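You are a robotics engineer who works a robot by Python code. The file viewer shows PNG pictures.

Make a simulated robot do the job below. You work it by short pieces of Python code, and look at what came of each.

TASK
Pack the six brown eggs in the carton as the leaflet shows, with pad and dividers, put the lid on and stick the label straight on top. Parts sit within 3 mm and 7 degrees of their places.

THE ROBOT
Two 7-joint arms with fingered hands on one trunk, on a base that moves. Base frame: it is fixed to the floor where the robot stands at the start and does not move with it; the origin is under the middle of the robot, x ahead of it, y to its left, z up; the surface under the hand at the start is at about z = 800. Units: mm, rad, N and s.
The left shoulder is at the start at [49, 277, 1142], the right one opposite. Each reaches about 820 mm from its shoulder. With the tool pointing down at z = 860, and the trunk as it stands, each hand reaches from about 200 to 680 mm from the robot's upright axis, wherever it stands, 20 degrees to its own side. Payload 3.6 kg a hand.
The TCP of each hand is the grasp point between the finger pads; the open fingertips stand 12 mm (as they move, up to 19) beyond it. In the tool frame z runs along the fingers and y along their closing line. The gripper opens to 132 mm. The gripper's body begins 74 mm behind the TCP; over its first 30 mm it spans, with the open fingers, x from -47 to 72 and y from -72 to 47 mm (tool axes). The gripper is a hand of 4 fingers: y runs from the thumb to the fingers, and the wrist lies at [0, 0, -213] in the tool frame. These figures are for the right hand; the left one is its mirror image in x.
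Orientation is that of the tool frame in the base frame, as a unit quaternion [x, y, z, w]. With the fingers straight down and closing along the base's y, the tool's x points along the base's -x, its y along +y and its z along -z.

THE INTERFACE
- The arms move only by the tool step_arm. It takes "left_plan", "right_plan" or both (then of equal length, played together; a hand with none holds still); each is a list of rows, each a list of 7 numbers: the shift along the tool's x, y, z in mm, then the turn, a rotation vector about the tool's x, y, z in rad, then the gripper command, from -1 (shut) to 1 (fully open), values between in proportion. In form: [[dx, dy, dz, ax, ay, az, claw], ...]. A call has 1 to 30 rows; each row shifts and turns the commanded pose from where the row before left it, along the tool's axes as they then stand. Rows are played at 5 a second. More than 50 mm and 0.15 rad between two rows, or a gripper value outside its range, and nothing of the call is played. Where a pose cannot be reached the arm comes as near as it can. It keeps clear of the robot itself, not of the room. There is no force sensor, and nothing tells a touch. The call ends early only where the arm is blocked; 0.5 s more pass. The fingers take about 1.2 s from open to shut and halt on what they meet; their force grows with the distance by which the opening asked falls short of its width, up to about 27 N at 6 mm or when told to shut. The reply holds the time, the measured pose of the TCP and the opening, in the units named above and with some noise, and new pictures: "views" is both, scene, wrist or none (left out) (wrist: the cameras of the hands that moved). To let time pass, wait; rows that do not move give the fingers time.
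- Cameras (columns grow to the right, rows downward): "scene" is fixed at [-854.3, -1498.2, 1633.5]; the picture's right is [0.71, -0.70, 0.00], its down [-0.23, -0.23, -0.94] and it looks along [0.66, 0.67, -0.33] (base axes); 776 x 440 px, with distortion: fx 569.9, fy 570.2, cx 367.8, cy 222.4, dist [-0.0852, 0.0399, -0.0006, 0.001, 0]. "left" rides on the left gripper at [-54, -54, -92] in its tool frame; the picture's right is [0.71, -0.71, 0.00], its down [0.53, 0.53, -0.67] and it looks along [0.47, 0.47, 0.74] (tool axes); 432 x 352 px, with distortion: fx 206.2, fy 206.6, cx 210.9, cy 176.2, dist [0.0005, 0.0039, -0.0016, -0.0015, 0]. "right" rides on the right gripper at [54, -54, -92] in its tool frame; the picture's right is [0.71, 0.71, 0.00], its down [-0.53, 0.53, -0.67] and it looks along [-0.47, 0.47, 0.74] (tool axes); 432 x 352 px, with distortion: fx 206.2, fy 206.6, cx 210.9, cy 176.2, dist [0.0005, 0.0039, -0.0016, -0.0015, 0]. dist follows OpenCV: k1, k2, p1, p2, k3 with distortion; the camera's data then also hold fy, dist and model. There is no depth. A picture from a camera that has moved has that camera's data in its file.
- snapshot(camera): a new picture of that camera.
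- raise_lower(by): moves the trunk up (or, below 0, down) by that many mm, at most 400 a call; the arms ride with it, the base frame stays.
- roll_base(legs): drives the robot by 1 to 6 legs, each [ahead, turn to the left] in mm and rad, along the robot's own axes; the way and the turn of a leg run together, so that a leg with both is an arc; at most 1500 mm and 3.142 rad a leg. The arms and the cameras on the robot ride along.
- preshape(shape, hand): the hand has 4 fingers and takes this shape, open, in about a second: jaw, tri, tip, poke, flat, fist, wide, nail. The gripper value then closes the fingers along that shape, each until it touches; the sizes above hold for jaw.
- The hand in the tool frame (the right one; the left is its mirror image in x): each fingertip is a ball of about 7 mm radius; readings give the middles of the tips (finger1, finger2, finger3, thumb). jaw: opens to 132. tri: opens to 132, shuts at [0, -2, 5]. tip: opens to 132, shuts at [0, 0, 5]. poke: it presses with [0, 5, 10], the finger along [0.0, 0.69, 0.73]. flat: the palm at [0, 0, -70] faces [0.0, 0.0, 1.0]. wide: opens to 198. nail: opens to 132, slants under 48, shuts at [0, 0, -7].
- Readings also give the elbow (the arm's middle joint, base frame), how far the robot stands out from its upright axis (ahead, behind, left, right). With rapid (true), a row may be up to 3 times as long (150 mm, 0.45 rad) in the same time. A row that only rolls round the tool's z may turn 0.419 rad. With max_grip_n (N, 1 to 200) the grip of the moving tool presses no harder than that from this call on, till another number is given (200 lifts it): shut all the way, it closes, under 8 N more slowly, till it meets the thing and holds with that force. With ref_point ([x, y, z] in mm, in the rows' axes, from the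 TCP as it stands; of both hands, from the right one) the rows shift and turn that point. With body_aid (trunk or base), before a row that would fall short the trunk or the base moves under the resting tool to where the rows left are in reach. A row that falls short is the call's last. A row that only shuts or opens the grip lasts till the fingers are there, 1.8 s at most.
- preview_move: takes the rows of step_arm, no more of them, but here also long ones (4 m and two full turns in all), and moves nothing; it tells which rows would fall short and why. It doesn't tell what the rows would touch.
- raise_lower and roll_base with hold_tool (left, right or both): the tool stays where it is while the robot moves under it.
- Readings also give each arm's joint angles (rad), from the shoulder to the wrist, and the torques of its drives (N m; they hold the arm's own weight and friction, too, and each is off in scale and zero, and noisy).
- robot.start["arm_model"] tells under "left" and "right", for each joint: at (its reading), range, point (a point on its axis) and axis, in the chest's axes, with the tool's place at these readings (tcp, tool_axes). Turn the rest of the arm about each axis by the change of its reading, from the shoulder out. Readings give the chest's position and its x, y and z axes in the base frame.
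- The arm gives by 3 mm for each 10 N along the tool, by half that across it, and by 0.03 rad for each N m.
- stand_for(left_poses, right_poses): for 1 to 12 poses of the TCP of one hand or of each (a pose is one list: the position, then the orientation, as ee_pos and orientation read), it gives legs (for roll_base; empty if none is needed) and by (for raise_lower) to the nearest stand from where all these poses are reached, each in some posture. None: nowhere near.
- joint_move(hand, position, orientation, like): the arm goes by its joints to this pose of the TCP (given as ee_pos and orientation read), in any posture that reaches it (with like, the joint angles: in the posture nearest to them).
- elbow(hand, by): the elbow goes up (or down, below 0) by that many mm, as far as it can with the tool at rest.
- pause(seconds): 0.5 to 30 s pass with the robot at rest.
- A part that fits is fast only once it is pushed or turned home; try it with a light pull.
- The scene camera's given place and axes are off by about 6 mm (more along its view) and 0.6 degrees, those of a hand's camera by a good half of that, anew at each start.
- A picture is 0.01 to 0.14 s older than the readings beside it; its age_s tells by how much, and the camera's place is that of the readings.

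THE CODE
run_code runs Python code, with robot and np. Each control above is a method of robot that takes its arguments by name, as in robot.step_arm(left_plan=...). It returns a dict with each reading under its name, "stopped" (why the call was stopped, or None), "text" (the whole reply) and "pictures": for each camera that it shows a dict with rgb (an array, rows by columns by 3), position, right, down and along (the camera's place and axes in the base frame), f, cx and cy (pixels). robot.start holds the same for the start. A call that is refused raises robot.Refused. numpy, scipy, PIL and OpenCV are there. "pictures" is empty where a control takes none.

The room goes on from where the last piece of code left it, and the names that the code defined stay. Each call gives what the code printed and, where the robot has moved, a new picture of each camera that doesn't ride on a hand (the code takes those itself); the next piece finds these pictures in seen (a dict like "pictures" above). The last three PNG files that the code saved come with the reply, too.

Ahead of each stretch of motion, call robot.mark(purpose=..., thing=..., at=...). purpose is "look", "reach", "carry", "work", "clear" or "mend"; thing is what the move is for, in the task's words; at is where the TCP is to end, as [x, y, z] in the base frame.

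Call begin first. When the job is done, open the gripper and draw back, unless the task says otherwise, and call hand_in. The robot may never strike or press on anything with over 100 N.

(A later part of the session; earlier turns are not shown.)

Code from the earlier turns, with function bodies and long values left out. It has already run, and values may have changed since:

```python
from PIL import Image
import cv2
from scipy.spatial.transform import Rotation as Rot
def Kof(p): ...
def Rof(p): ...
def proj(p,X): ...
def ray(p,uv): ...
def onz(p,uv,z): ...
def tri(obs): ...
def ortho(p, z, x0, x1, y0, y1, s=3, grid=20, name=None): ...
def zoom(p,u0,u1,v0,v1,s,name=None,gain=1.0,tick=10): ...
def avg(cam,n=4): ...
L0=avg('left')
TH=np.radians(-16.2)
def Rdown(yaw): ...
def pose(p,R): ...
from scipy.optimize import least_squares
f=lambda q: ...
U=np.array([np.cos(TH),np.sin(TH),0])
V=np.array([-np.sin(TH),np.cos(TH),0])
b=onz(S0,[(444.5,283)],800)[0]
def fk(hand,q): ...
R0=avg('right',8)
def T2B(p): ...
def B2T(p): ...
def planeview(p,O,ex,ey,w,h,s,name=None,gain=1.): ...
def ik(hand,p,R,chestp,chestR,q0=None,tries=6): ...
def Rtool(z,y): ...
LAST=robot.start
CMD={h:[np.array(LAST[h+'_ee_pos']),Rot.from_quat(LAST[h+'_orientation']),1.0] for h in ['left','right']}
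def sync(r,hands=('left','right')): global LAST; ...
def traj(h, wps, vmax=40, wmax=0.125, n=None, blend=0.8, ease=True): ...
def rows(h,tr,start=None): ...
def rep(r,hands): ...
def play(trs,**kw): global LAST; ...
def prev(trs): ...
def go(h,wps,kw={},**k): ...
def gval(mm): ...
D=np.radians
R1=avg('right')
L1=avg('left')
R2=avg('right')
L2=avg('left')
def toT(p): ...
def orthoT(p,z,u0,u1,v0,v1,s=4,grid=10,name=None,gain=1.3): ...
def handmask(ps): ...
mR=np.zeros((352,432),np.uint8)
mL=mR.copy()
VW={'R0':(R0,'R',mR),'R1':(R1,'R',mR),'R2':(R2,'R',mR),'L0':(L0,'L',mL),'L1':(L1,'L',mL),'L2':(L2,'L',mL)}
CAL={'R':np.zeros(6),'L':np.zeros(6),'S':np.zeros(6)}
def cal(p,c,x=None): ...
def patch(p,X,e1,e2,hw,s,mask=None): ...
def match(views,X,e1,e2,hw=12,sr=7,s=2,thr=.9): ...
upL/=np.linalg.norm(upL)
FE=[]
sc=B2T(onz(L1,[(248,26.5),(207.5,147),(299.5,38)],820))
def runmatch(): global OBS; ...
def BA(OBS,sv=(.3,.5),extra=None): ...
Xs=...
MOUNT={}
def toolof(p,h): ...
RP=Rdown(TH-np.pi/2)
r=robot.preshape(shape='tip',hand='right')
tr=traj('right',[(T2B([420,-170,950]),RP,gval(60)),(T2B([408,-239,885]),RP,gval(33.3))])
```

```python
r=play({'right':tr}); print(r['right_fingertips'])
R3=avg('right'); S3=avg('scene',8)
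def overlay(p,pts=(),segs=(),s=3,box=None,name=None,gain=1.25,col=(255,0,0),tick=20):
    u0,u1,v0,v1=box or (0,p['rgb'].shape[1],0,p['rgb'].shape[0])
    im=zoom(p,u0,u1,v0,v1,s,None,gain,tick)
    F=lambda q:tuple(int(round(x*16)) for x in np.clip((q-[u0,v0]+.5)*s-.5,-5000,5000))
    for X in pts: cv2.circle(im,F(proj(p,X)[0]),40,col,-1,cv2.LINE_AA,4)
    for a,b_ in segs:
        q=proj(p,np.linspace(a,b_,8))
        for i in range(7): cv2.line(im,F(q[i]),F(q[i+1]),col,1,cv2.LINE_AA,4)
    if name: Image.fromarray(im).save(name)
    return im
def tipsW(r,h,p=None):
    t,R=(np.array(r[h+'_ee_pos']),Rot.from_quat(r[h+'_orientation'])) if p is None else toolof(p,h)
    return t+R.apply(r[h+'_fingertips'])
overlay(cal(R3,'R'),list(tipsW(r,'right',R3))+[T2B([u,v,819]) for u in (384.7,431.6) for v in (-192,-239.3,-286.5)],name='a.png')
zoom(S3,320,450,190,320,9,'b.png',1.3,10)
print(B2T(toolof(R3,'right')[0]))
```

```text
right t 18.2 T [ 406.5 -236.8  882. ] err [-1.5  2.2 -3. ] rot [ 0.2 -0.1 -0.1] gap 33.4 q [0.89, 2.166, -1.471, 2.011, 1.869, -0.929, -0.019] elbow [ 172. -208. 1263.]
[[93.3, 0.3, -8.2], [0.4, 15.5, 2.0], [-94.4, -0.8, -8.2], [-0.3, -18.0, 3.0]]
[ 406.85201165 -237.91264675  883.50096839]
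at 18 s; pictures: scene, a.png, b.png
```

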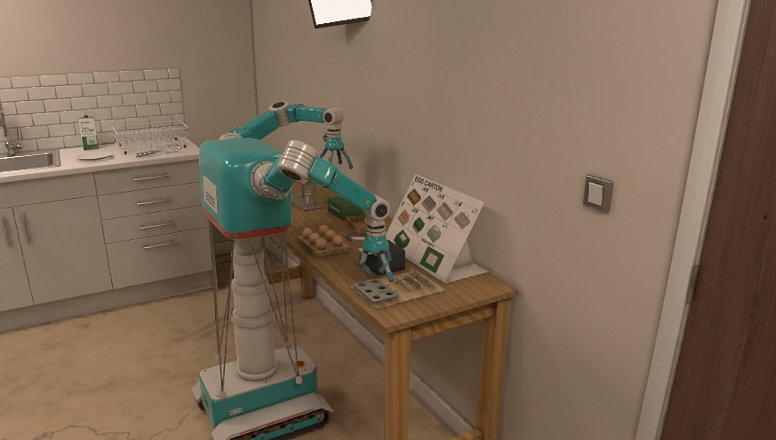

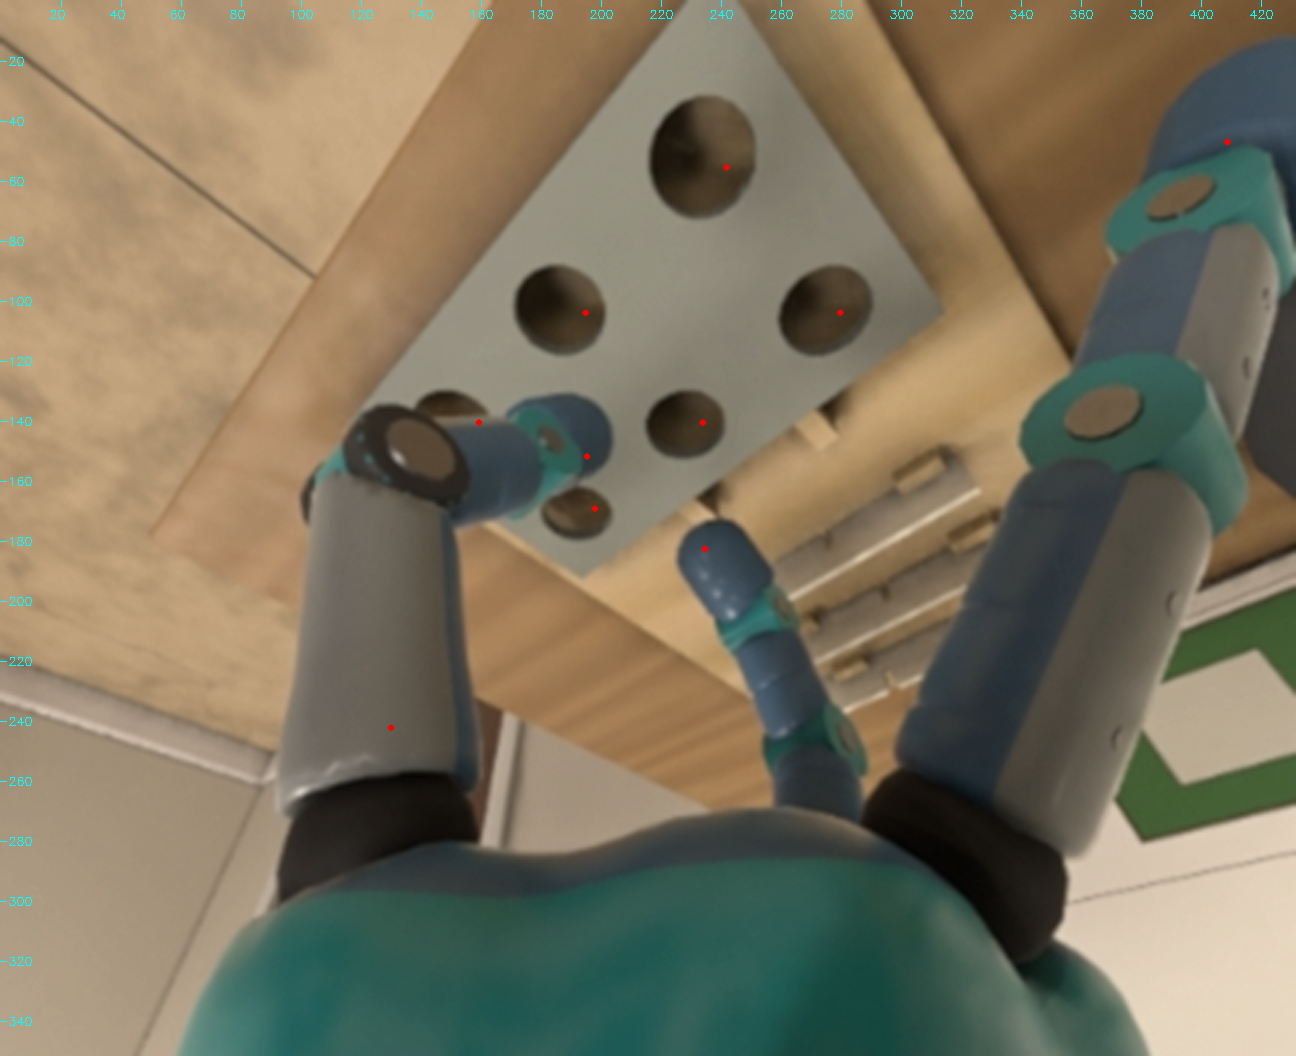

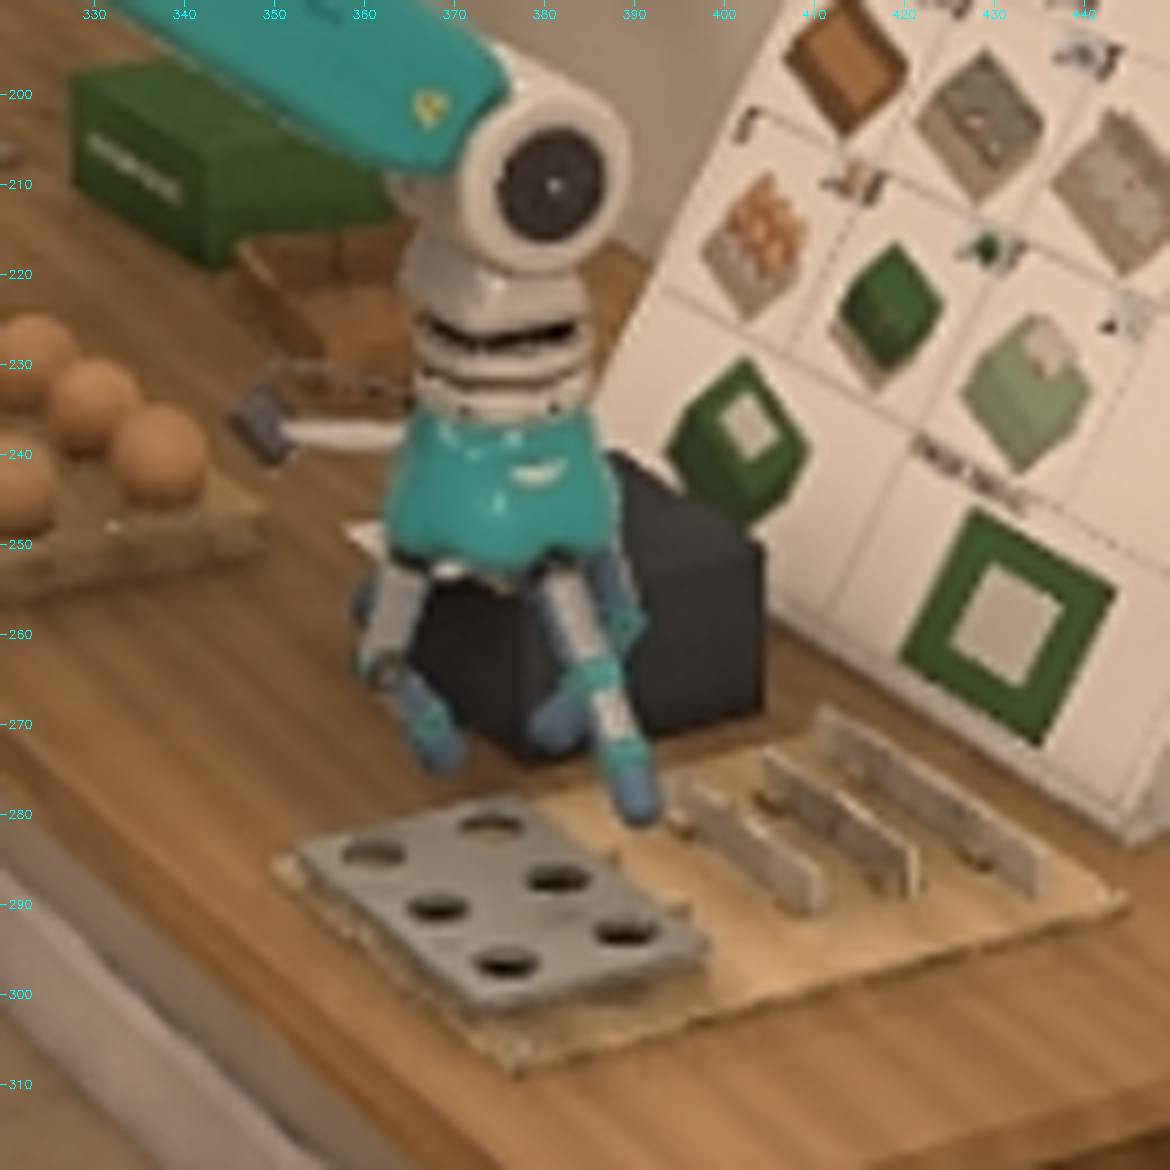

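```python
mR3=np.zeros((352,432),np.uint8)
cv2.fillPoly(mR3,[np.array([[55,352],[88,275],[98,155],[125,130],[190,127],[207,140],[200,160],[160,180],[165,278],[255,266],[250,240],[222,185],[235,168],[255,180],[290,245],[296,240],[337,135],[380,40],[410,10],[432,8],[432,120],[385,285],[365,300],[395,352]])],1)
VW['R3']=(R3,'R',mR3)
def gray(p,ch=None):
    return p['rgb'].astype(np.float32).mean(2) if ch is None else (p['rgb'].astype(np.float32)@np.array(ch,np.float32))
from scipy.ndimage import map_coordinates,gaussian_filter1d
def edgefind(G,q,n,sr=3,sign=0,mode='step',thr=2,mask=None):
    # q: pixels, n: unit normals; returns offsets along n and validity
    t=np.arange(-sr-1.5,sr+1.51,.25); tn=np.c_[-n[:,1],n[:,0]]
    pr=np.mean([map_coordinates(G,[(q[:,1]+k*tn[:,1])[:,None]+t*n[:,1:2],(q[:,0]+k*tn[:,0])[:,None]+t*n[:,0:1]],order=3,mode='nearest') for k in (-.7,0,.7)],0)
    d=gaussian_filter1d(pr,2.,axis=1,order=1)*4 if mode=='step' else -gaussian_filter1d(pr,3.,axis=1,order=2)*16
    d=np.abs(d) if sign==0 else d*sign
    d=d[:,6:-6];tt=t[6:-6]; i=d.argmax(1); ii=np.clip(i,1,len(tt)-2); k=np.arange(len(q))
    a,b_,c=d[k,ii-1],d[k,ii],d[k,ii+1]; off=tt[ii]+.25*.5*(a-c)/np.minimum(a-2*b_+c,-1e-9)
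    ok=(i==ii)&(b_>thr)&(q[:,0]>2)&(q[:,1]>2)&(q[:,0]<G.shape[1]-3)&(q[:,1]<G.shape[0]-3)
    if mask is not None: ok&=mask[np.clip(q[:,1].round().astype(int),0,mask.shape[0]-1),np.clip(q[:,0].round().astype(int),0,mask.shape[1]-1)]==0
    return off,ok
def fitmodel(views,model,x0,prior=None,srs=(5,3,2,1.5),verbose=True):
    # views: list of (cam,mask); model(x)-> list of (pts Nx3, outward dirs Nx3, sign, mode, channel)
    x=np.array(x0,float)
    for sr in srs:
        T=[]
        for p,m in views:
            Gs={}
            for j,(Pt,Tn,Nn,sg,md,ch) in enumerate(model(x)):
                if ch not in Gs: Gs[ch]=gray(p,ch)
                q=proj(p,Pt); tq=proj(p,Pt+.1*Tn)-q; n=np.c_[-tq[:,1],tq[:,0]]; n/=np.linalg.norm(n,axis=1)[:,None]+1e-12
                n*=np.sign(np.sum(n*(proj(p,Pt+.1*Nn)-q),1)+1e-12)[:,None]
                off,ok=edgefind(Gs[ch],q,n,sr,sg,md,mask=m)
                T.append((p,j,q+off[:,None]*n,n,ok))
        def f(x,raw=False):
            M=model(x); e=[np.sum((proj(p,M[j][0])-q)*n,1)[ok] for p,j,q,n,ok in T]
            if raw: return e
            e=np.concatenate(e)/.3; e=e/(1+(e/1.5)**2)**.4
            return e if prior is None else np.r_[e,(x-x0)/np.array(prior)]
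        s=least_squares(f,x,x_scale='jac'); x=s.x
    if verbose:
        e=f(x,True); print('fit',x.round(2),'med',np.median(np.abs(np.concatenate(e))).round(2),[(len(k),float(np.median(k).round(1))) if len(k) else 0 for k in e] if verbose>1 else len(np.concatenate(e)))
    return x
def frameT(u,v,z,yaw,rx=0,ry=0):
    # local x: along u (short side), local y: along v (long side); degrees
    R=Rot.from_euler('z',TH+D(yaw))*Rot.from_rotvec([D(rx),D(ry),0]); return T2B([u,v,z]),R
def circ(o,R,c,r,n=28):
    a=np.arange(n)*2*np.pi/n; N=np.c_[np.cos(a),np.sin(a),0*a]
    return o+R.apply(np.array(c)+r*N),R.apply(np.c_[-N[:,1],N[:,0],0*a]),R.apply(N)
def seg(o,R,a,b_,nrm,step=3):
    a=np.array(a,float);b_=np.array(b_,float); n=max(int(step),2) if step<0 else 24
    t=np.linspace(0,1,n)[:,None]; return o+R.apply(a+t*(b_-a)),np.tile(R.apply((b_-a)/np.linalg.norm(b_-a)),(n,1)),np.tile(R.apply(nrm),(n,1))
GREY=(-1.,0,2.)
def padmodel(x):
    o,R=frameT(*x[:6]); pt,rad,hw,hl=x[6:10]; M=[]
    for a in (-.5,.5):
        for c in (-1,0,1): M.append((*circ(o,R,[a*pt,c*pt,0],rad),1,'step',GREY))
    for sg in (-1,1):
        M.append((*seg(o,R,[sg*hw,-hl+3,0],[sg*hw,hl-3,0],[sg,0,0]),-1,'step',GREY))
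        M.append((*seg(o,R,[-hw+3,sg*hl,0],[hw-3,sg*hl,0],[0,sg,0]),-1,'step',GREY))
    return M
def showmodel(p,M,**k):
    return overlay(p,segs=[(m[0][i],m[0][i+1]) for m in M for i in range(0,len(m[0])-1,2)],**k)
c3=cal(R3,'R'); h3=B2T(onz(c3,[(233.5,51.5),(186,102.5),(274.5,103),(228,140.5)],819)); print(h3)
x3=fitmodel([(c3,mR3)],padmodel,[h3[[1,3],0].mean(),h3[[1,3],1].mean(),819,0,0,0,47.3,11.3,45.5,69],[9,9,9,3,3,3,.01,2,2,2],verbose=2)
x1=fitmodel([(cal(R1,'R'),mR)],padmodel,[408,-239,819,0,0,0,47.3,11.3,45.5,69],[9,9,9,3,3,3,.01,2,2,2],verbose=2)
x2=fitmodel([(cal(R2,'R'),mR)],padmodel,[408,-239,819,0,0,0,47.3,11.3,45.5,69],[9,9,9,3,3,3,.01,2,2,2],verbose=2)
showmodel(c3,padmodel(x3),box=(120,330,0,220),s=6,name='a.png')
```

```text
[[ 379.09611892 -194.48527723  819.        ]
 [ 379.23134549 -243.39119597  819.        ]
 [ 428.28873498 -194.52290099  819.        ]
 [ 428.06793267 -243.01978946  819.        ]]
fit [ 4.0241e+02 -2.4177e+02  8.2456e+02  1.6000e-01  2.5000e-01  2.9000e-01
  4.7300e+01  1.1390e+01  4.5390e+01  6.8910e+01] med 0.09 [0, (28, 0.1), (27, -0.0), (19, 0.0), (28, 0.0), (28, -0.1), (20, -0.0), (5, 0.1), (24, 0.1), (22, -0.0)]
fit [ 4.0118e+02 -2.4037e+02  8.2771e+02  6.0000e-02 -2.0000e-02  4.8000e-01
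  4.7300e+01  1.1080e+01  4.5300e+01  6.9020e+01] med 0.09 [(28, -0.0), (28, 0.0), (28, -0.1), (28, 0.0), (28, 0.0), (28, 0.0), (20, 0.0), (17, 0.2), (24, -0.0), (24, -0.0)]
fit [ 4.0497e+02 -2.3386e+02  8.2601e+02  1.4000e-01  2.5000e-01 -2.0000e-02
  4.7300e+01  1.0940e+01  4.5170e+01  6.9510e+01] med 0.08 [(28, -0.1), (28, 0.1), (28, 0.0), (28, -0.1), (21, 0.1), 0, (24, -0.0), (24, 0.0), (8, 0.3), (13, -0.0)]
at 18 s; pictures: a.png
```

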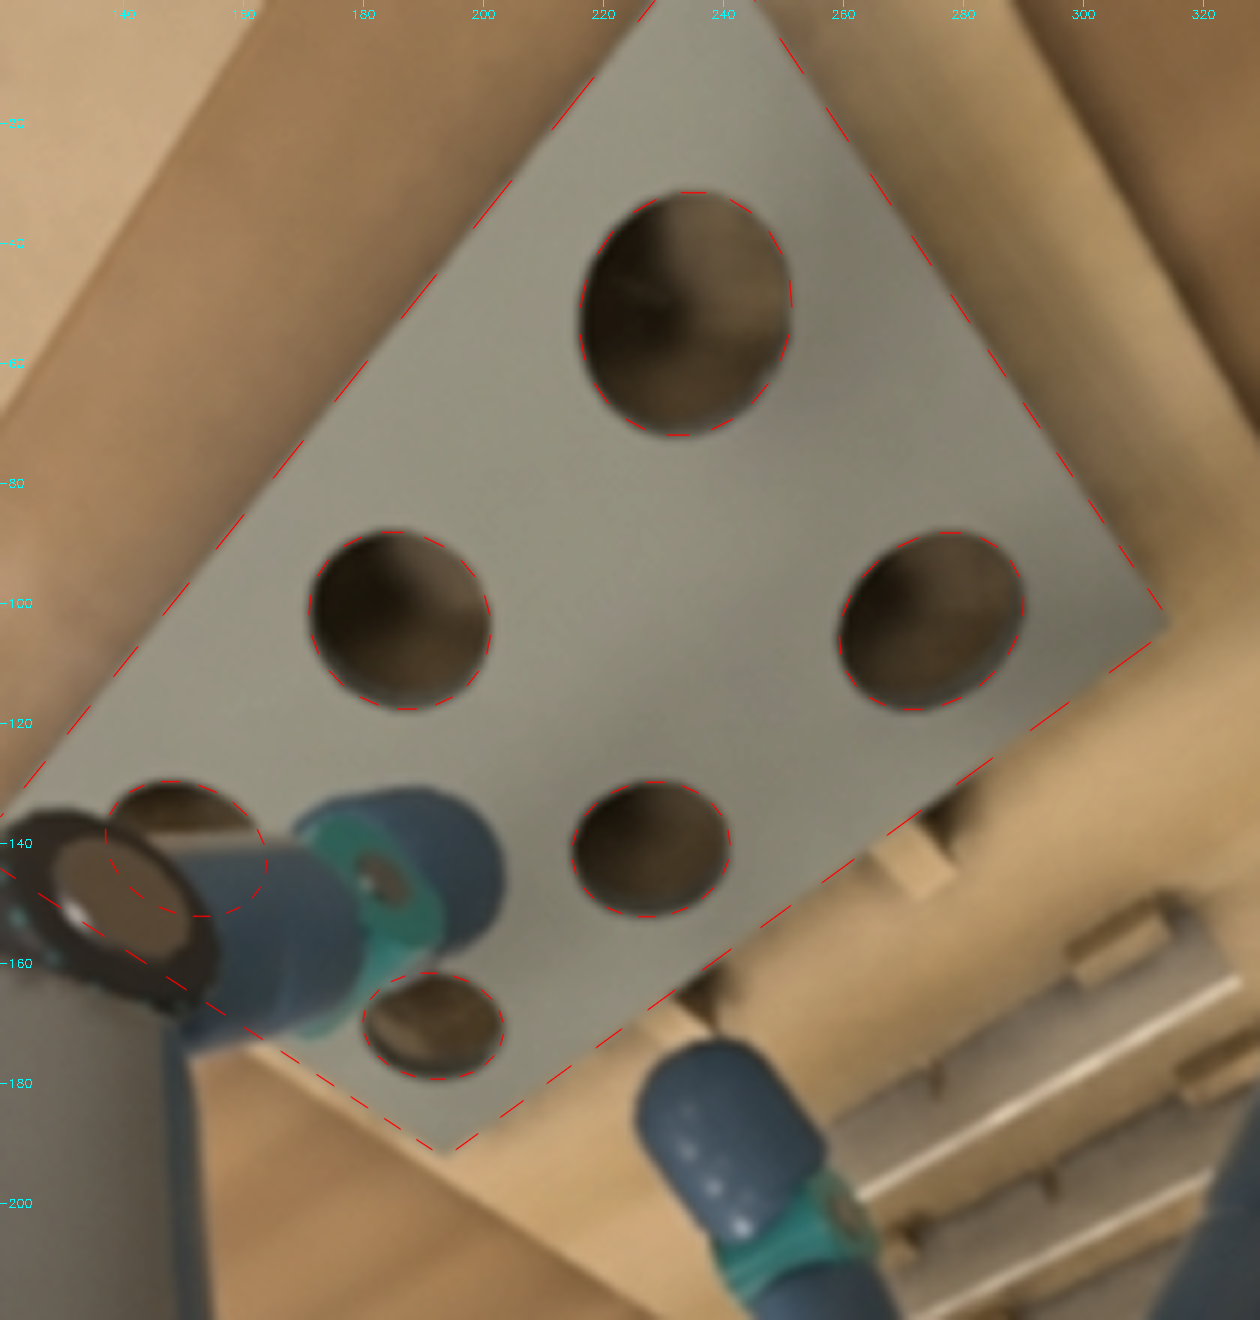

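```python
xj=fitmodel([(c3,mR3),(cal(R1,'R'),mR),(cal(R2,'R'),mR)],padmodel,[403.5,-242.8,820.7,0,0,0,48.5,11.6,46.5,70.7],verbose=1)
PADD=xj[6:].copy()
xp=fitmodel([(c3,mR3)],padmodel,xj,[9,9,9,3,3,3,.001,2,2,2])
def rebase(h,p):
    CMD[h][0],CMD[h][1]=toolof(p,h)
rebase('right',R3)
RP=Rdown(TH-np.pi/2+D(.1))
r=go('right',[(T2B([xp[0]+1.0,xp[1],837]),RP,gval(46.5))],vmax=20)
print(r['right_fingertips'])
R4=avg('right'); c4=cal(R4,'R')
print('tips',B2T(tipsW(r,'right',R4)).round(1))
overlay(c4,list(tipsW(r,'right',R4)),segs=[(m[0][i],m[0][i+1]) for m in padmodel(xp) for i in range(0,len(m[0])-1,2)],name='a.png')
```

```text
fit [ 4.0415e+02 -2.4370e+02  8.1883e+02  1.5000e-01  3.5000e-01 -4.9000e-01
  4.8980e+01  1.1610e+01  4.6730e+01  7.1310e+01] med 0.2 657
fit [ 4.0438e+02 -2.4383e+02  8.1914e+02  1.6000e-01  2.6000e-01  2.8000e-01
  4.8980e+01  1.1800e+01  4.7000e+01  7.1360e+01] med 0.09 202
right t 19.5 T [ 408.  -242.3  836.5] err [ 2.6  1.5 -0.5] rot [ 0.1 -0.1 -0.2] gap 45.7 q [0.831, 2.07, -1.531, 1.957, 1.819, -0.81, -0.003] elbow [ 195. -217. 1243.]
[[95.5, -0.2, -8.6], [0.0, 30.0, 5.2], [-96.2, 0.3, -9.5], [0.2, -29.8, 4.6]]
tips [[ 406.6 -150.2  845.7]
 [ 436.7 -245.6  831.6]
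 [ 406.9 -341.9  845.8]
 [ 376.9 -245.4  832.1]]
at 19 s; pictures: scene, a.png
```

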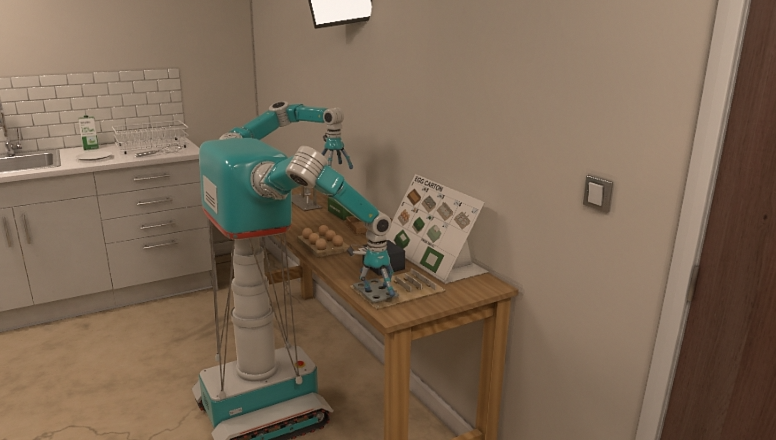

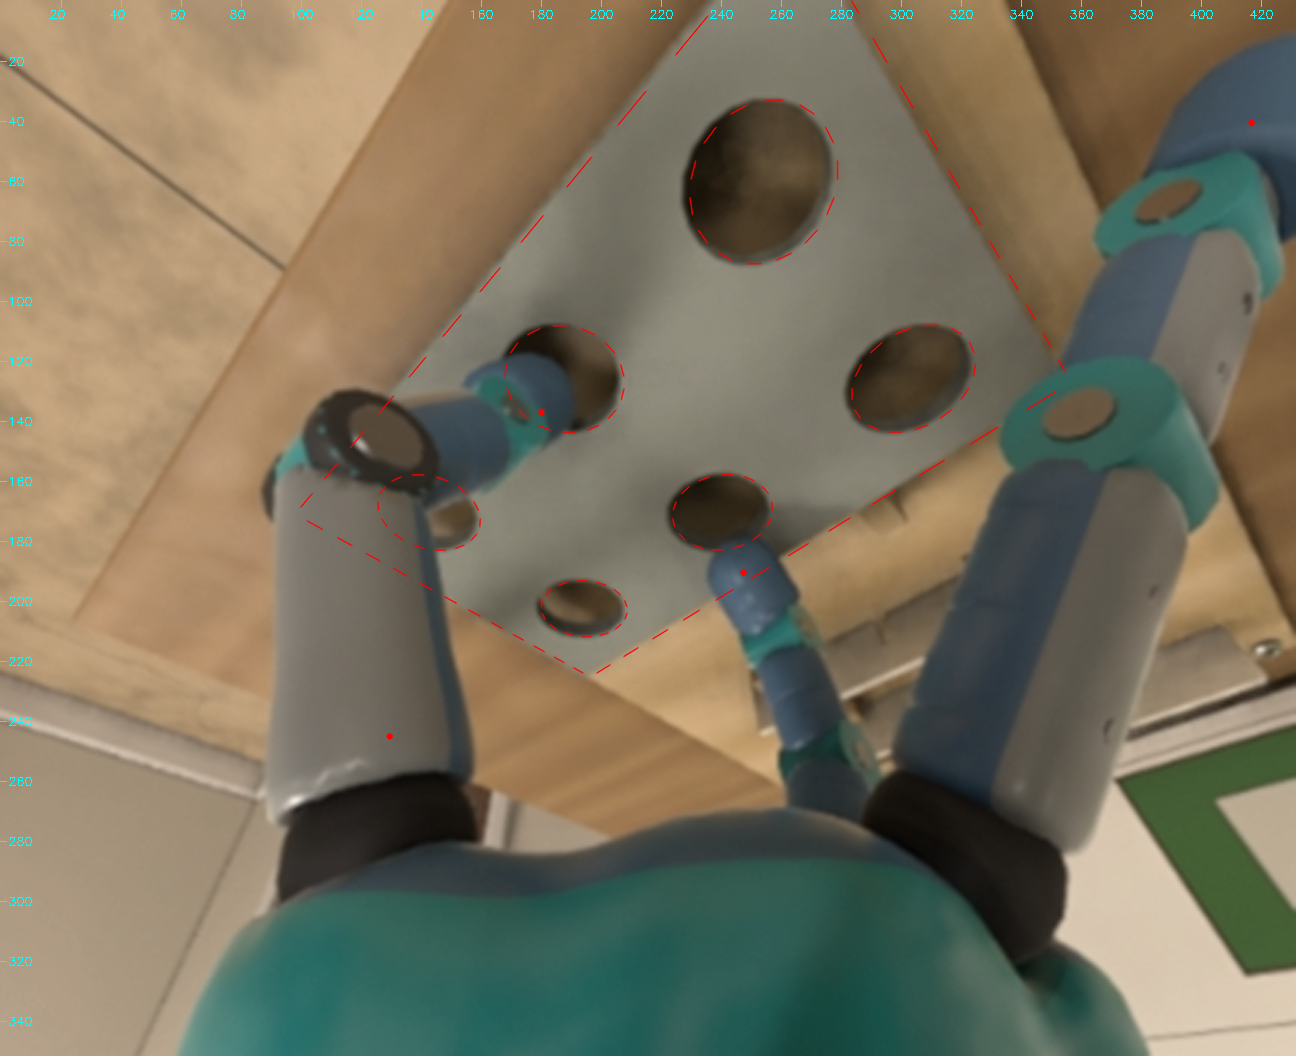

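```python
def mask_tip(r,p,h='right',wid=13):
    m=np.zeros((352,432),np.uint8)
    cv2.fillPoly(m,[np.array([[55,352],[85,275],[85,150],[115,127],[150,132],[160,180],[165,278],[255,266],[290,245],[294,240],[330,135],[362,65],[380,40],[410,8],[432,6],[432,120],[385,285],[365,300],[395,352]])],1)
    T=proj(p,tipsW(r,h,p if 'raw' not in p else p['raw']))
    for k,base,w in [(3,(125,150),wid+5),(1,(275,255),wid+1)]:
        cv2.line(m,tuple(int(x) for x in T[k]+([-5,-3] if k==3 else [1,2])),base,1,2*w)
    return m
def cam(h,n=4):
    p=avg(h,n); c=cal(p,h[0].upper()); c['raw']=p; return c
c4['raw']=R4; m4=mask_tip(LAST,c4)
x4=fitmodel([(c4,m4)],padmodel,xp,[9,9,9,3,3,3,.001,2,2,2])
rebase('right',R4); print(B2T(CMD['right'][0]))
r=go('right',[(T2B([x4[0],x4[1],x4[2]+15.5]),RP,gval(35.5))],n=3)
print(r['right_fingertips'])
c5=cam('right'); m5=mask_tip(r,c5)
x5=fitmodel([(c5,m5)],padmodel,x4,[9,9,9,3,3,3,.001,2,2,2])
print('tips rel pad',(B2T(tipsW(r,'right',c5['raw']))-x5[:3]).round(1))
overlay(c5,list(tipsW(r,'right',c5['raw'])),segs=[(m[0][i],m[0][i+1]) for m in padmodel(x5) for i in range(0,len(m[0])-1,2)],name='a.png',box=(120,330,80,260),s=6)
```

```text
fit [ 4.0374e+02 -2.4464e+02  8.1891e+02  1.3000e-01  1.7000e-01  6.0000e-02
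  4.8980e+01  1.1900e+01  4.7140e+01  7.1380e+01] med 0.13 182
[ 406.68330697 -245.61778597  836.73395694]
right t 20.6 T [ 403.9 -241.9  836. ] err [0.2 2.7 1.6] rot [-0.3  0.2  0. ] gap 32.1 q [0.824, 2.073, -1.532, 1.972, 1.798, -0.805, 0.016] elbow [ 193. -214. 1246.]
[[94.2, -0.7, -5.6], [-0.1, 16.0, 2.5], [-93.4, 0.4, -6.1], [-0.1, -19.5, 2.5]]
fit [ 4.0415e+02 -2.4305e+02  8.1985e+02  9.0000e-02  1.2000e-01  1.5000e-01
  4.8980e+01  1.1910e+01  4.6960e+01  7.1410e+01] med 0.11 170
tips rel pad [[ -1.4  95.   21.7]
 [ 15.2   0.6  14. ]
 [ -0.3 -92.6  23.2]
 [-20.3   0.6  14.2]]
at 21 s; pictures: scene, a.png
```

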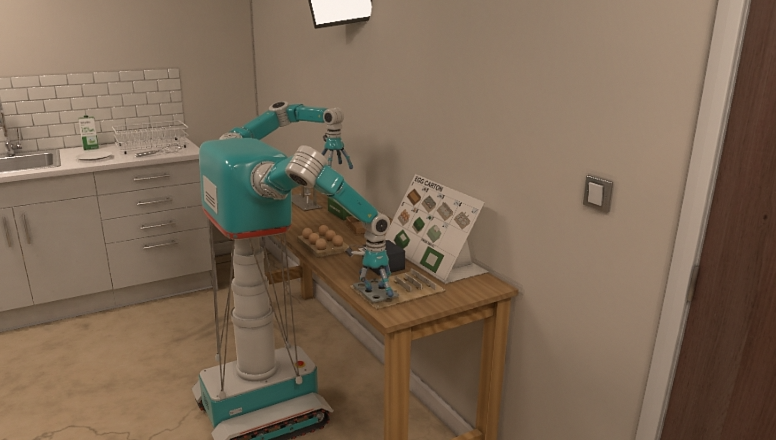

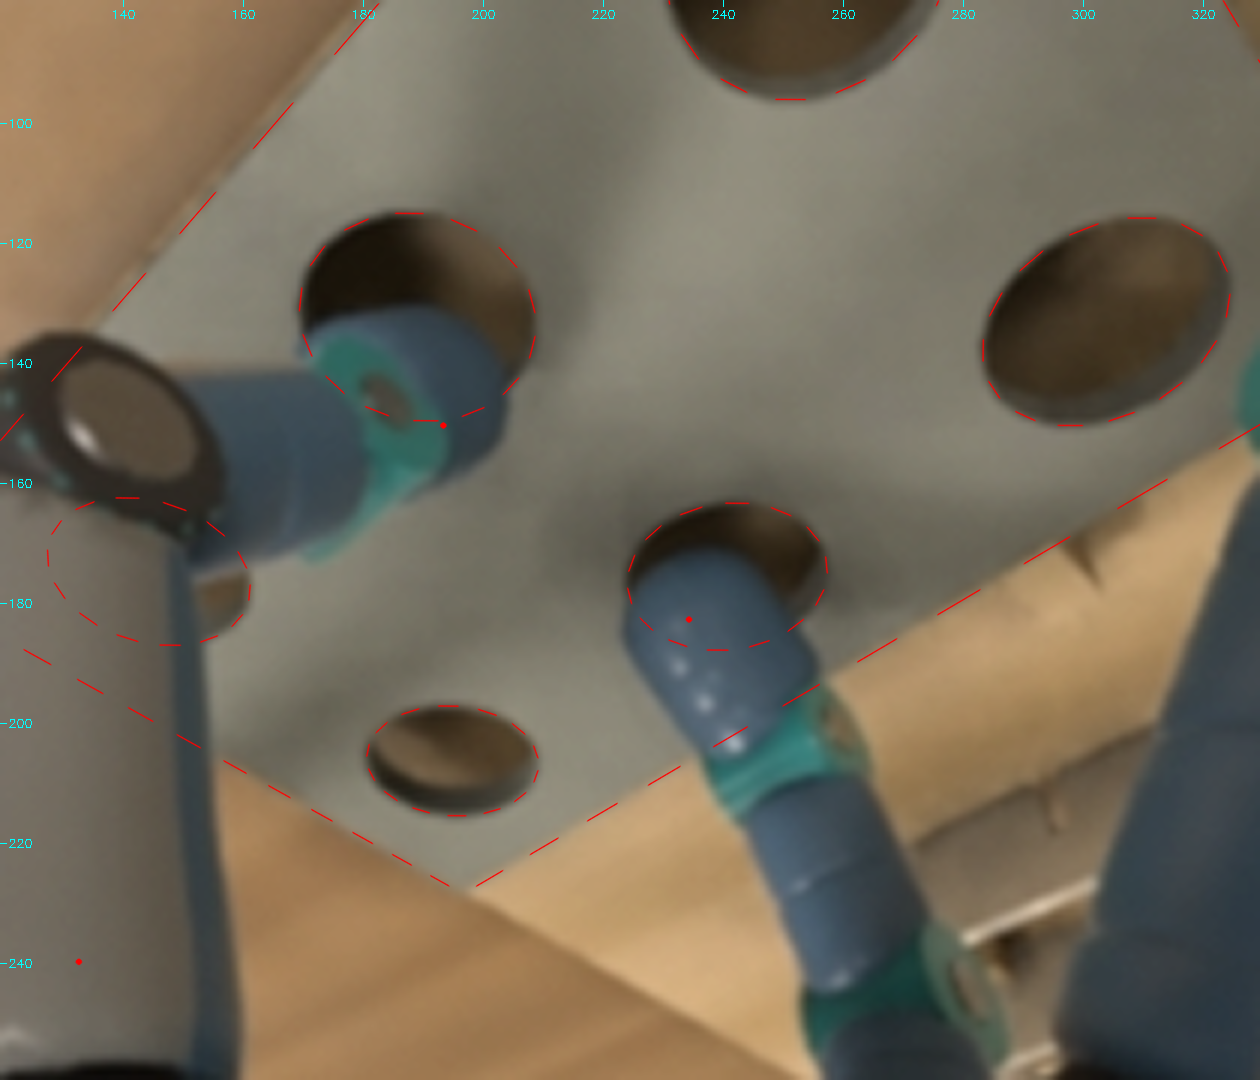

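```python
rebase('right',c5['raw'])
robot.mark(purpose='reach',thing='pad',at=[float(x) for x in T2B([x5[0],x5[1],x5[2]+2])])
r=go('right',[(T2B([x5[0],x5[1],x5[2]+14]),RP,gval(38.8))],n=1)
print(r['right_fingertips'])
tp=np.array(r['right_fingertips']); sep=tp[1,1]-tp[3,1]
assert 46<sep<55,sep
r=go('right',[(T2B([x5[0],x5[1],x5[2]+2.0]),RP,None)],n=3)
print(r['right_fingertips'])
c6=cam('right'); m6=mask_tip(r,c6)
x6=fitmodel([(c6,m6)],padmodel,x5,[9,9,9,3,3,3,.001,2,2,2])
print('tips rel pad',(B2T(tipsW(r,'right',c6['raw']))-x6[:3]).round(1))
overlay(c6,list(tipsW(r,'right',c6['raw'])),name='a.png',box=(120,330,80,260),s=6)
```

```text
right t 21.3 T [ 405.6 -242.   833.2] err [ 1.5  1.  -0.7] rot [-0.  -0.3 -0.2] gap 38.5 q [0.822, 2.072, -1.539, 1.967, 1.805, -0.785, 0.005] elbow [ 194. -216. 1244.]
[[92.7, 0.5, -6.2], [0.4, 26.0, 4.7], [-93.9, 0.1, -7.6], [-0.5, -25.7, 4.9]]
right t 22.4 T [ 403.7 -244.   823.2] err [-0.5 -0.9  1.3] rot [-0.  -0.4  0. ] gap 37.9 q [0.808, 2.049, -1.552, 1.953, 1.792, -0.759, 0.01] elbow [ 196. -217. 1241.]
[[92.7, 0.5, -6.2], [-0.2, 25.1, 4.9], [-94.1, -0.6, -6.9], [-0.1, -25.3, 5.7]]
fit [ 4.0776e+02 -2.4568e+02  8.1972e+02  1.8000e-01  1.4000e-01  2.8000e-01
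  4.8980e+01  1.1910e+01  5.0050e+01  7.1320e+01] med 0.13 145
tips rel pad [[ -1.7  91.3   9.9]
 [ 23.1  -1.6  -0.8]
 [ -2.6 -95.5  11.1]
 [-27.3  -1.6  -2. ]]
at 22 s; pictures: scene, a.png
```

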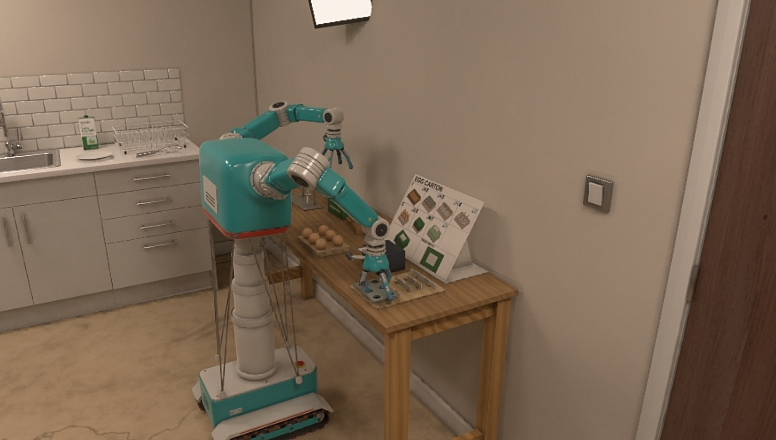

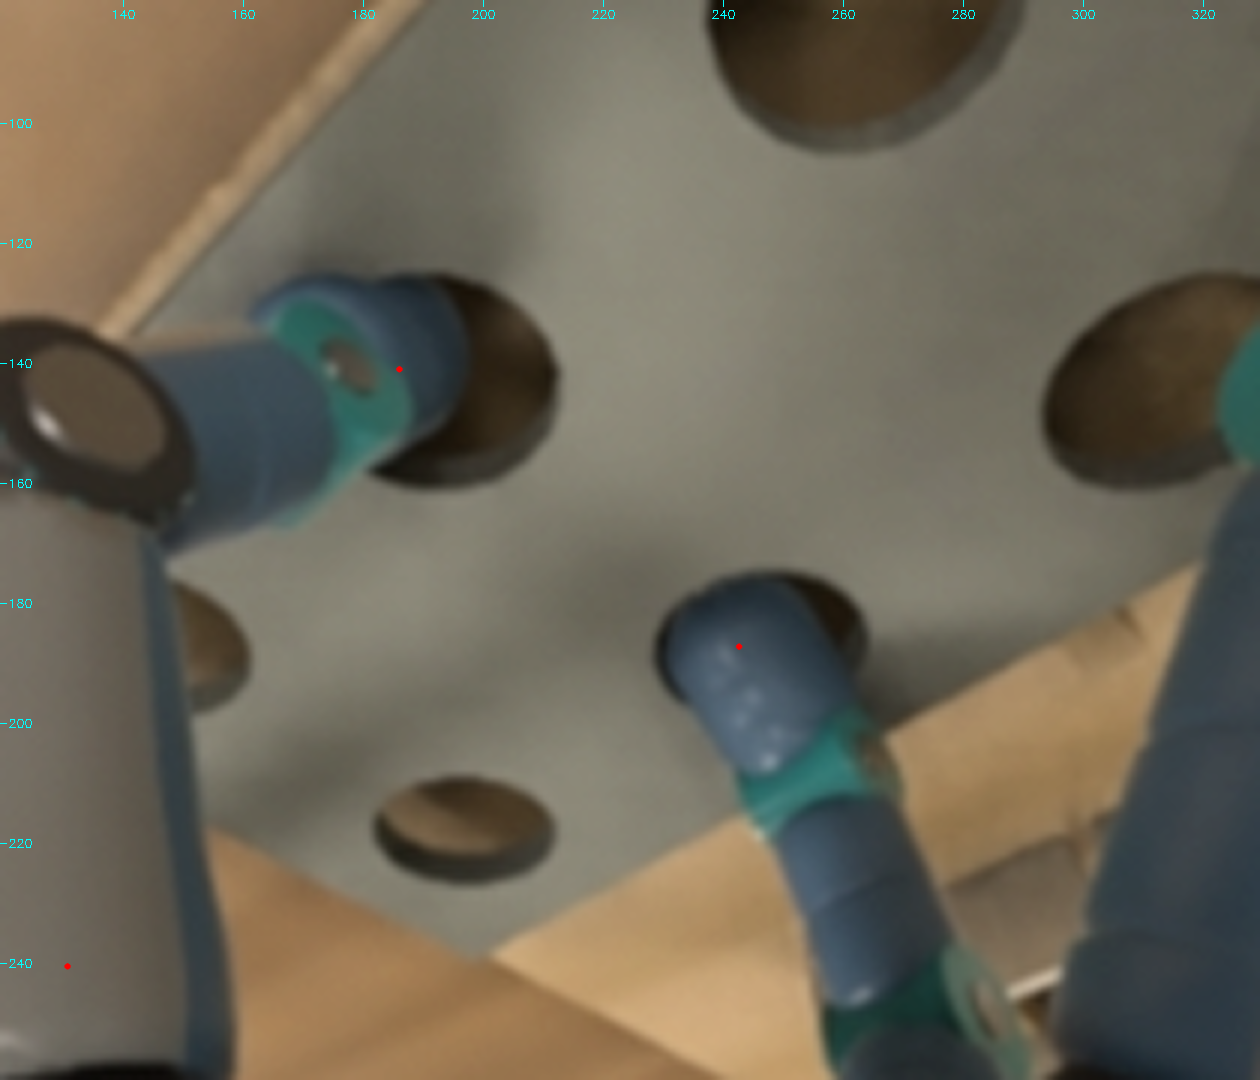

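```python
p0=CMD['right'][0].copy()
r=go('right',[(p0+T2B([1.0,0.5,-1.5]),None,gval(33))],n=1,kw=dict(max_grip_n=10))
r=go('right',[(None,None,-1.)],n=1); print(r['right_fingertips'])
robot.mark(purpose='carry',thing='pad',at=[float(x) for x in T2B([666,341,815])])
p0=CMD['right'][0].copy()
r=go('right',[(p0+[0,0,40],None,None)],vmax=15); print(r['right_fingertips'])
c7=cam('right'); m7=mask_tip(r,c7)
t7=B2T(toolof(c7['raw'],'right')[0])
PADX=np.r_[t7+[0,0,-2],0,0,0,PADD[0],11.9,47,71.4]
x7=fitmodel([(c7,m7)],padmodel,PADX,[9,9,9,5,5,5,.001,.2,.2,.2],srs=(7,5,3,2,1.5))
print('tips rel pad',(B2T(tipsW(r,'right',c7['raw']))-x7[:3]).round(1),t7)
showmodel(c7,padmodel(x7),name='a.png')
```

```text
right t 23.1 T [ 405.2 -242.6  820.5] err [ 0.  -0.   0.1] rot [-0.  -0.4  0. ] gap 33.5 q [0.805, 2.04, -1.552, 1.951, 1.785, -0.754, 0.017] elbow [ 202. -214. 1238.]
right t 23.8 T [ 405.2 -242.6  820.8] err [ 0.  -0.   0.4] rot [-0.1 -0.3 -0.2] gap 29.8 q [0.805, 2.04, -1.552, 1.951, 1.787, -0.756, 0.017] elbow [ 202. -214. 1238.]
[[85.4, -0.8, 0.2], [-0.4, 16.2, 3.5], [-82.7, 0.0, 2.2], [0.2, -17.4, 3.1]]
right t 25.1 T [ 404.9 -242.8  858.2] err [-0.2 -0.2 -2.2] rot [-0.1 -0.3 -0.2] gap 28.5 q [0.838, 2.126, -1.494, 1.99, 1.843, -0.848, -0.017] elbow [ 180. -208. 1259.]
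[[85.4, -0.8, 0.2], [-0.4, 16.2, 3.5], [-83.7, 0.1, 1.1], [-0.4, -16.9, 3.2]]
fit [ 4.0448e+02 -2.4179e+02  8.5641e+02  1.4000e-01 -2.3000e-01 -8.9000e-01
  4.8980e+01  1.2030e+01  4.6830e+01  7.1380e+01] med 0.15 131
tips rel pad [[ -1.   84.6   1.5]
 [ 16.   -1.2  -1.7]
 [ -0.1 -84.5   0.7]
 [-17.1  -1.2  -1.6]] [ 404.29672819 -242.55706601  858.14021347]
at 25 s; pictures: scene, a.png
```

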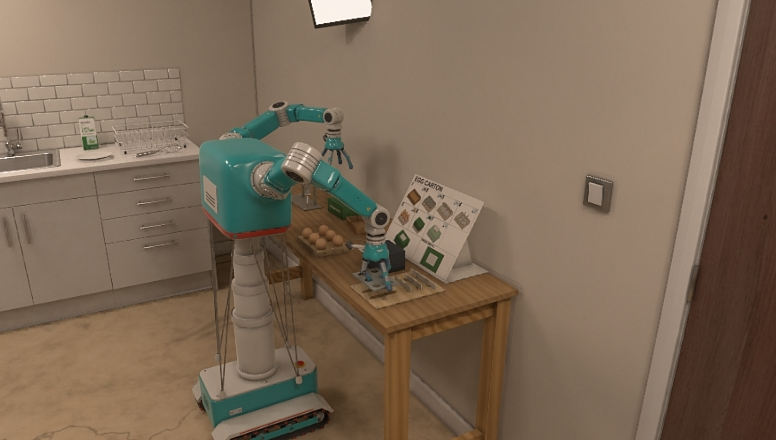

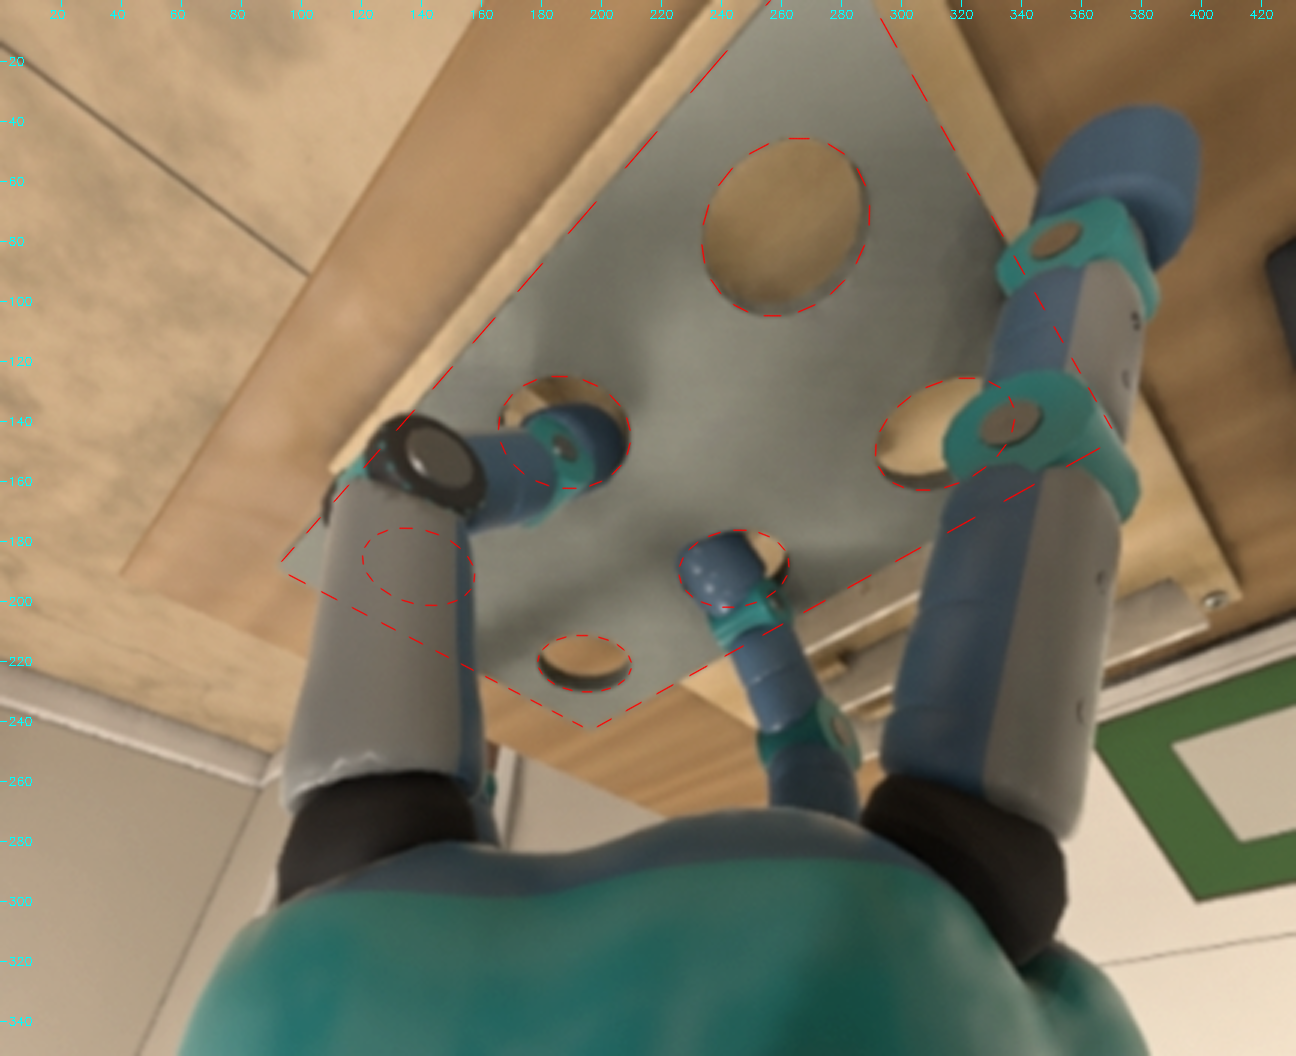

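```python
def toolpt(c,h,uv,axis,val):
    t,R=toolof(c['raw'],h); o=R.inv().apply(c['position']-t); d=R.inv().apply(ray(c,uv))
    return o+d*((val-o[axis])/d[:,axis])[:,None]
for w in (-8,-10):
    print(toolpt(c4,'right',[(389,66.5),(359.5,137)],1,w).round(1),toolpt(c7,'right',[(352,79),(336.5,140.5)],1,w).round(1))
print(toolpt(c7,'right',[(146,152),(187.5,148.5)],0,8).round(1))
RIM=(1.,0,0)
def cartonmodel(x):
    o,R=frameT(*x[:6]); hw,hl,pt=x[6:9]; M=[]
    for sg in (-1,1):
        for a,b_ in [(-hl+2,-pt/2-4),(-pt/2+4,pt/2-4),(pt/2+4,hl-2)]:
            M.append((*seg(o,R,[sg*hw,a,0],[sg*hw,b_,0],[sg,0,0],-14),1,'ridge',RIM))
        for a,b_ in [(-hw+2,-4),(4,hw-2)]:
            M.append((*seg(o,R,[a,sg*hl,0],[b_,sg*hl,0],[0,sg,0],-14),1,'ridge',RIM))
    return M
cL1=cal(L1,'L');cL2=cal(L2,'L')
xa=fitmodel([(cL2,mL)],cartonmodel,[666.5,339,830,-10.2,0,0,47.8,71.8,47.5],[9,9,.01,3,.01,.01,3,3,.01],srs=(3,2,1.5),verbose=2)
xb=fitmodel([(cL2,mL),(cL1,mL)],cartonmodel,xa,[9,9,9,3,.01,.01,3,3,.01],srs=(3,2,1.5),verbose=2)
showmodel(cL2,cartonmodel(xb),box=(195,285,105,200),s=11,name='a.png',gain=1.5)
showmodel(cL1,cartonmodel(xb),box=(350,432,0,135),s=9,name='b.png',gain=1.5)
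print(B2T(onz(cL2,[(221.7,106.3),(301.3,106.5),(224.5,1),(332,1)],865)))
```

```text
[[ 81.3  -8.  -22.5]
 [ 62.6  -8.  -42.3]] [[ 73.3  -8.  -15.9]
 [ 57.6  -8.  -38.6]]
[[ 80.2 -10.  -25.2]
 [ 62.2 -10.  -44.3]] [[ 72.6 -10.  -18.9]
 [ 57.5 -10.  -40.7]]
[[  8.  -46.1 -33.7]
 [  8.  -29.  -13.8]]
fit [665.8  339.42 830.   -10.17  -0.     0.    48.38  73.02  47.5 ] med 0.06 [(1, -0.1), (2, -0.0), (2, 0.1), (2, -0.2), (2, 0.0), (2, -0.0), (2, 0.0), (2, -0.0), (2, 0.0), (2, -0.0)]
fit [665.95 338.55 828.9  -10.21   0.     0.    48.5   73.28  47.5 ] med 0.07 [(1, -0.1), (2, -0.1), (2, 0.0), (2, -0.2), (2, 0.0), (2, -0.1), (2, -0.0), (2, -0.0), (2, 0.0), (2, -0.0), 0, (1, -0.1), (1, 0.3), 0, 0, (1, 0.1), (1, 0.0), 0, 0, 0]
[[635.00923861 464.91874926 865.        ]
 [741.87270502 465.6959668  865.        ]
 [633.05108914 571.71249897 865.        ]
 [739.23127604 572.58725801 865.        ]]
at 25 s; pictures: a.png, b.png
```

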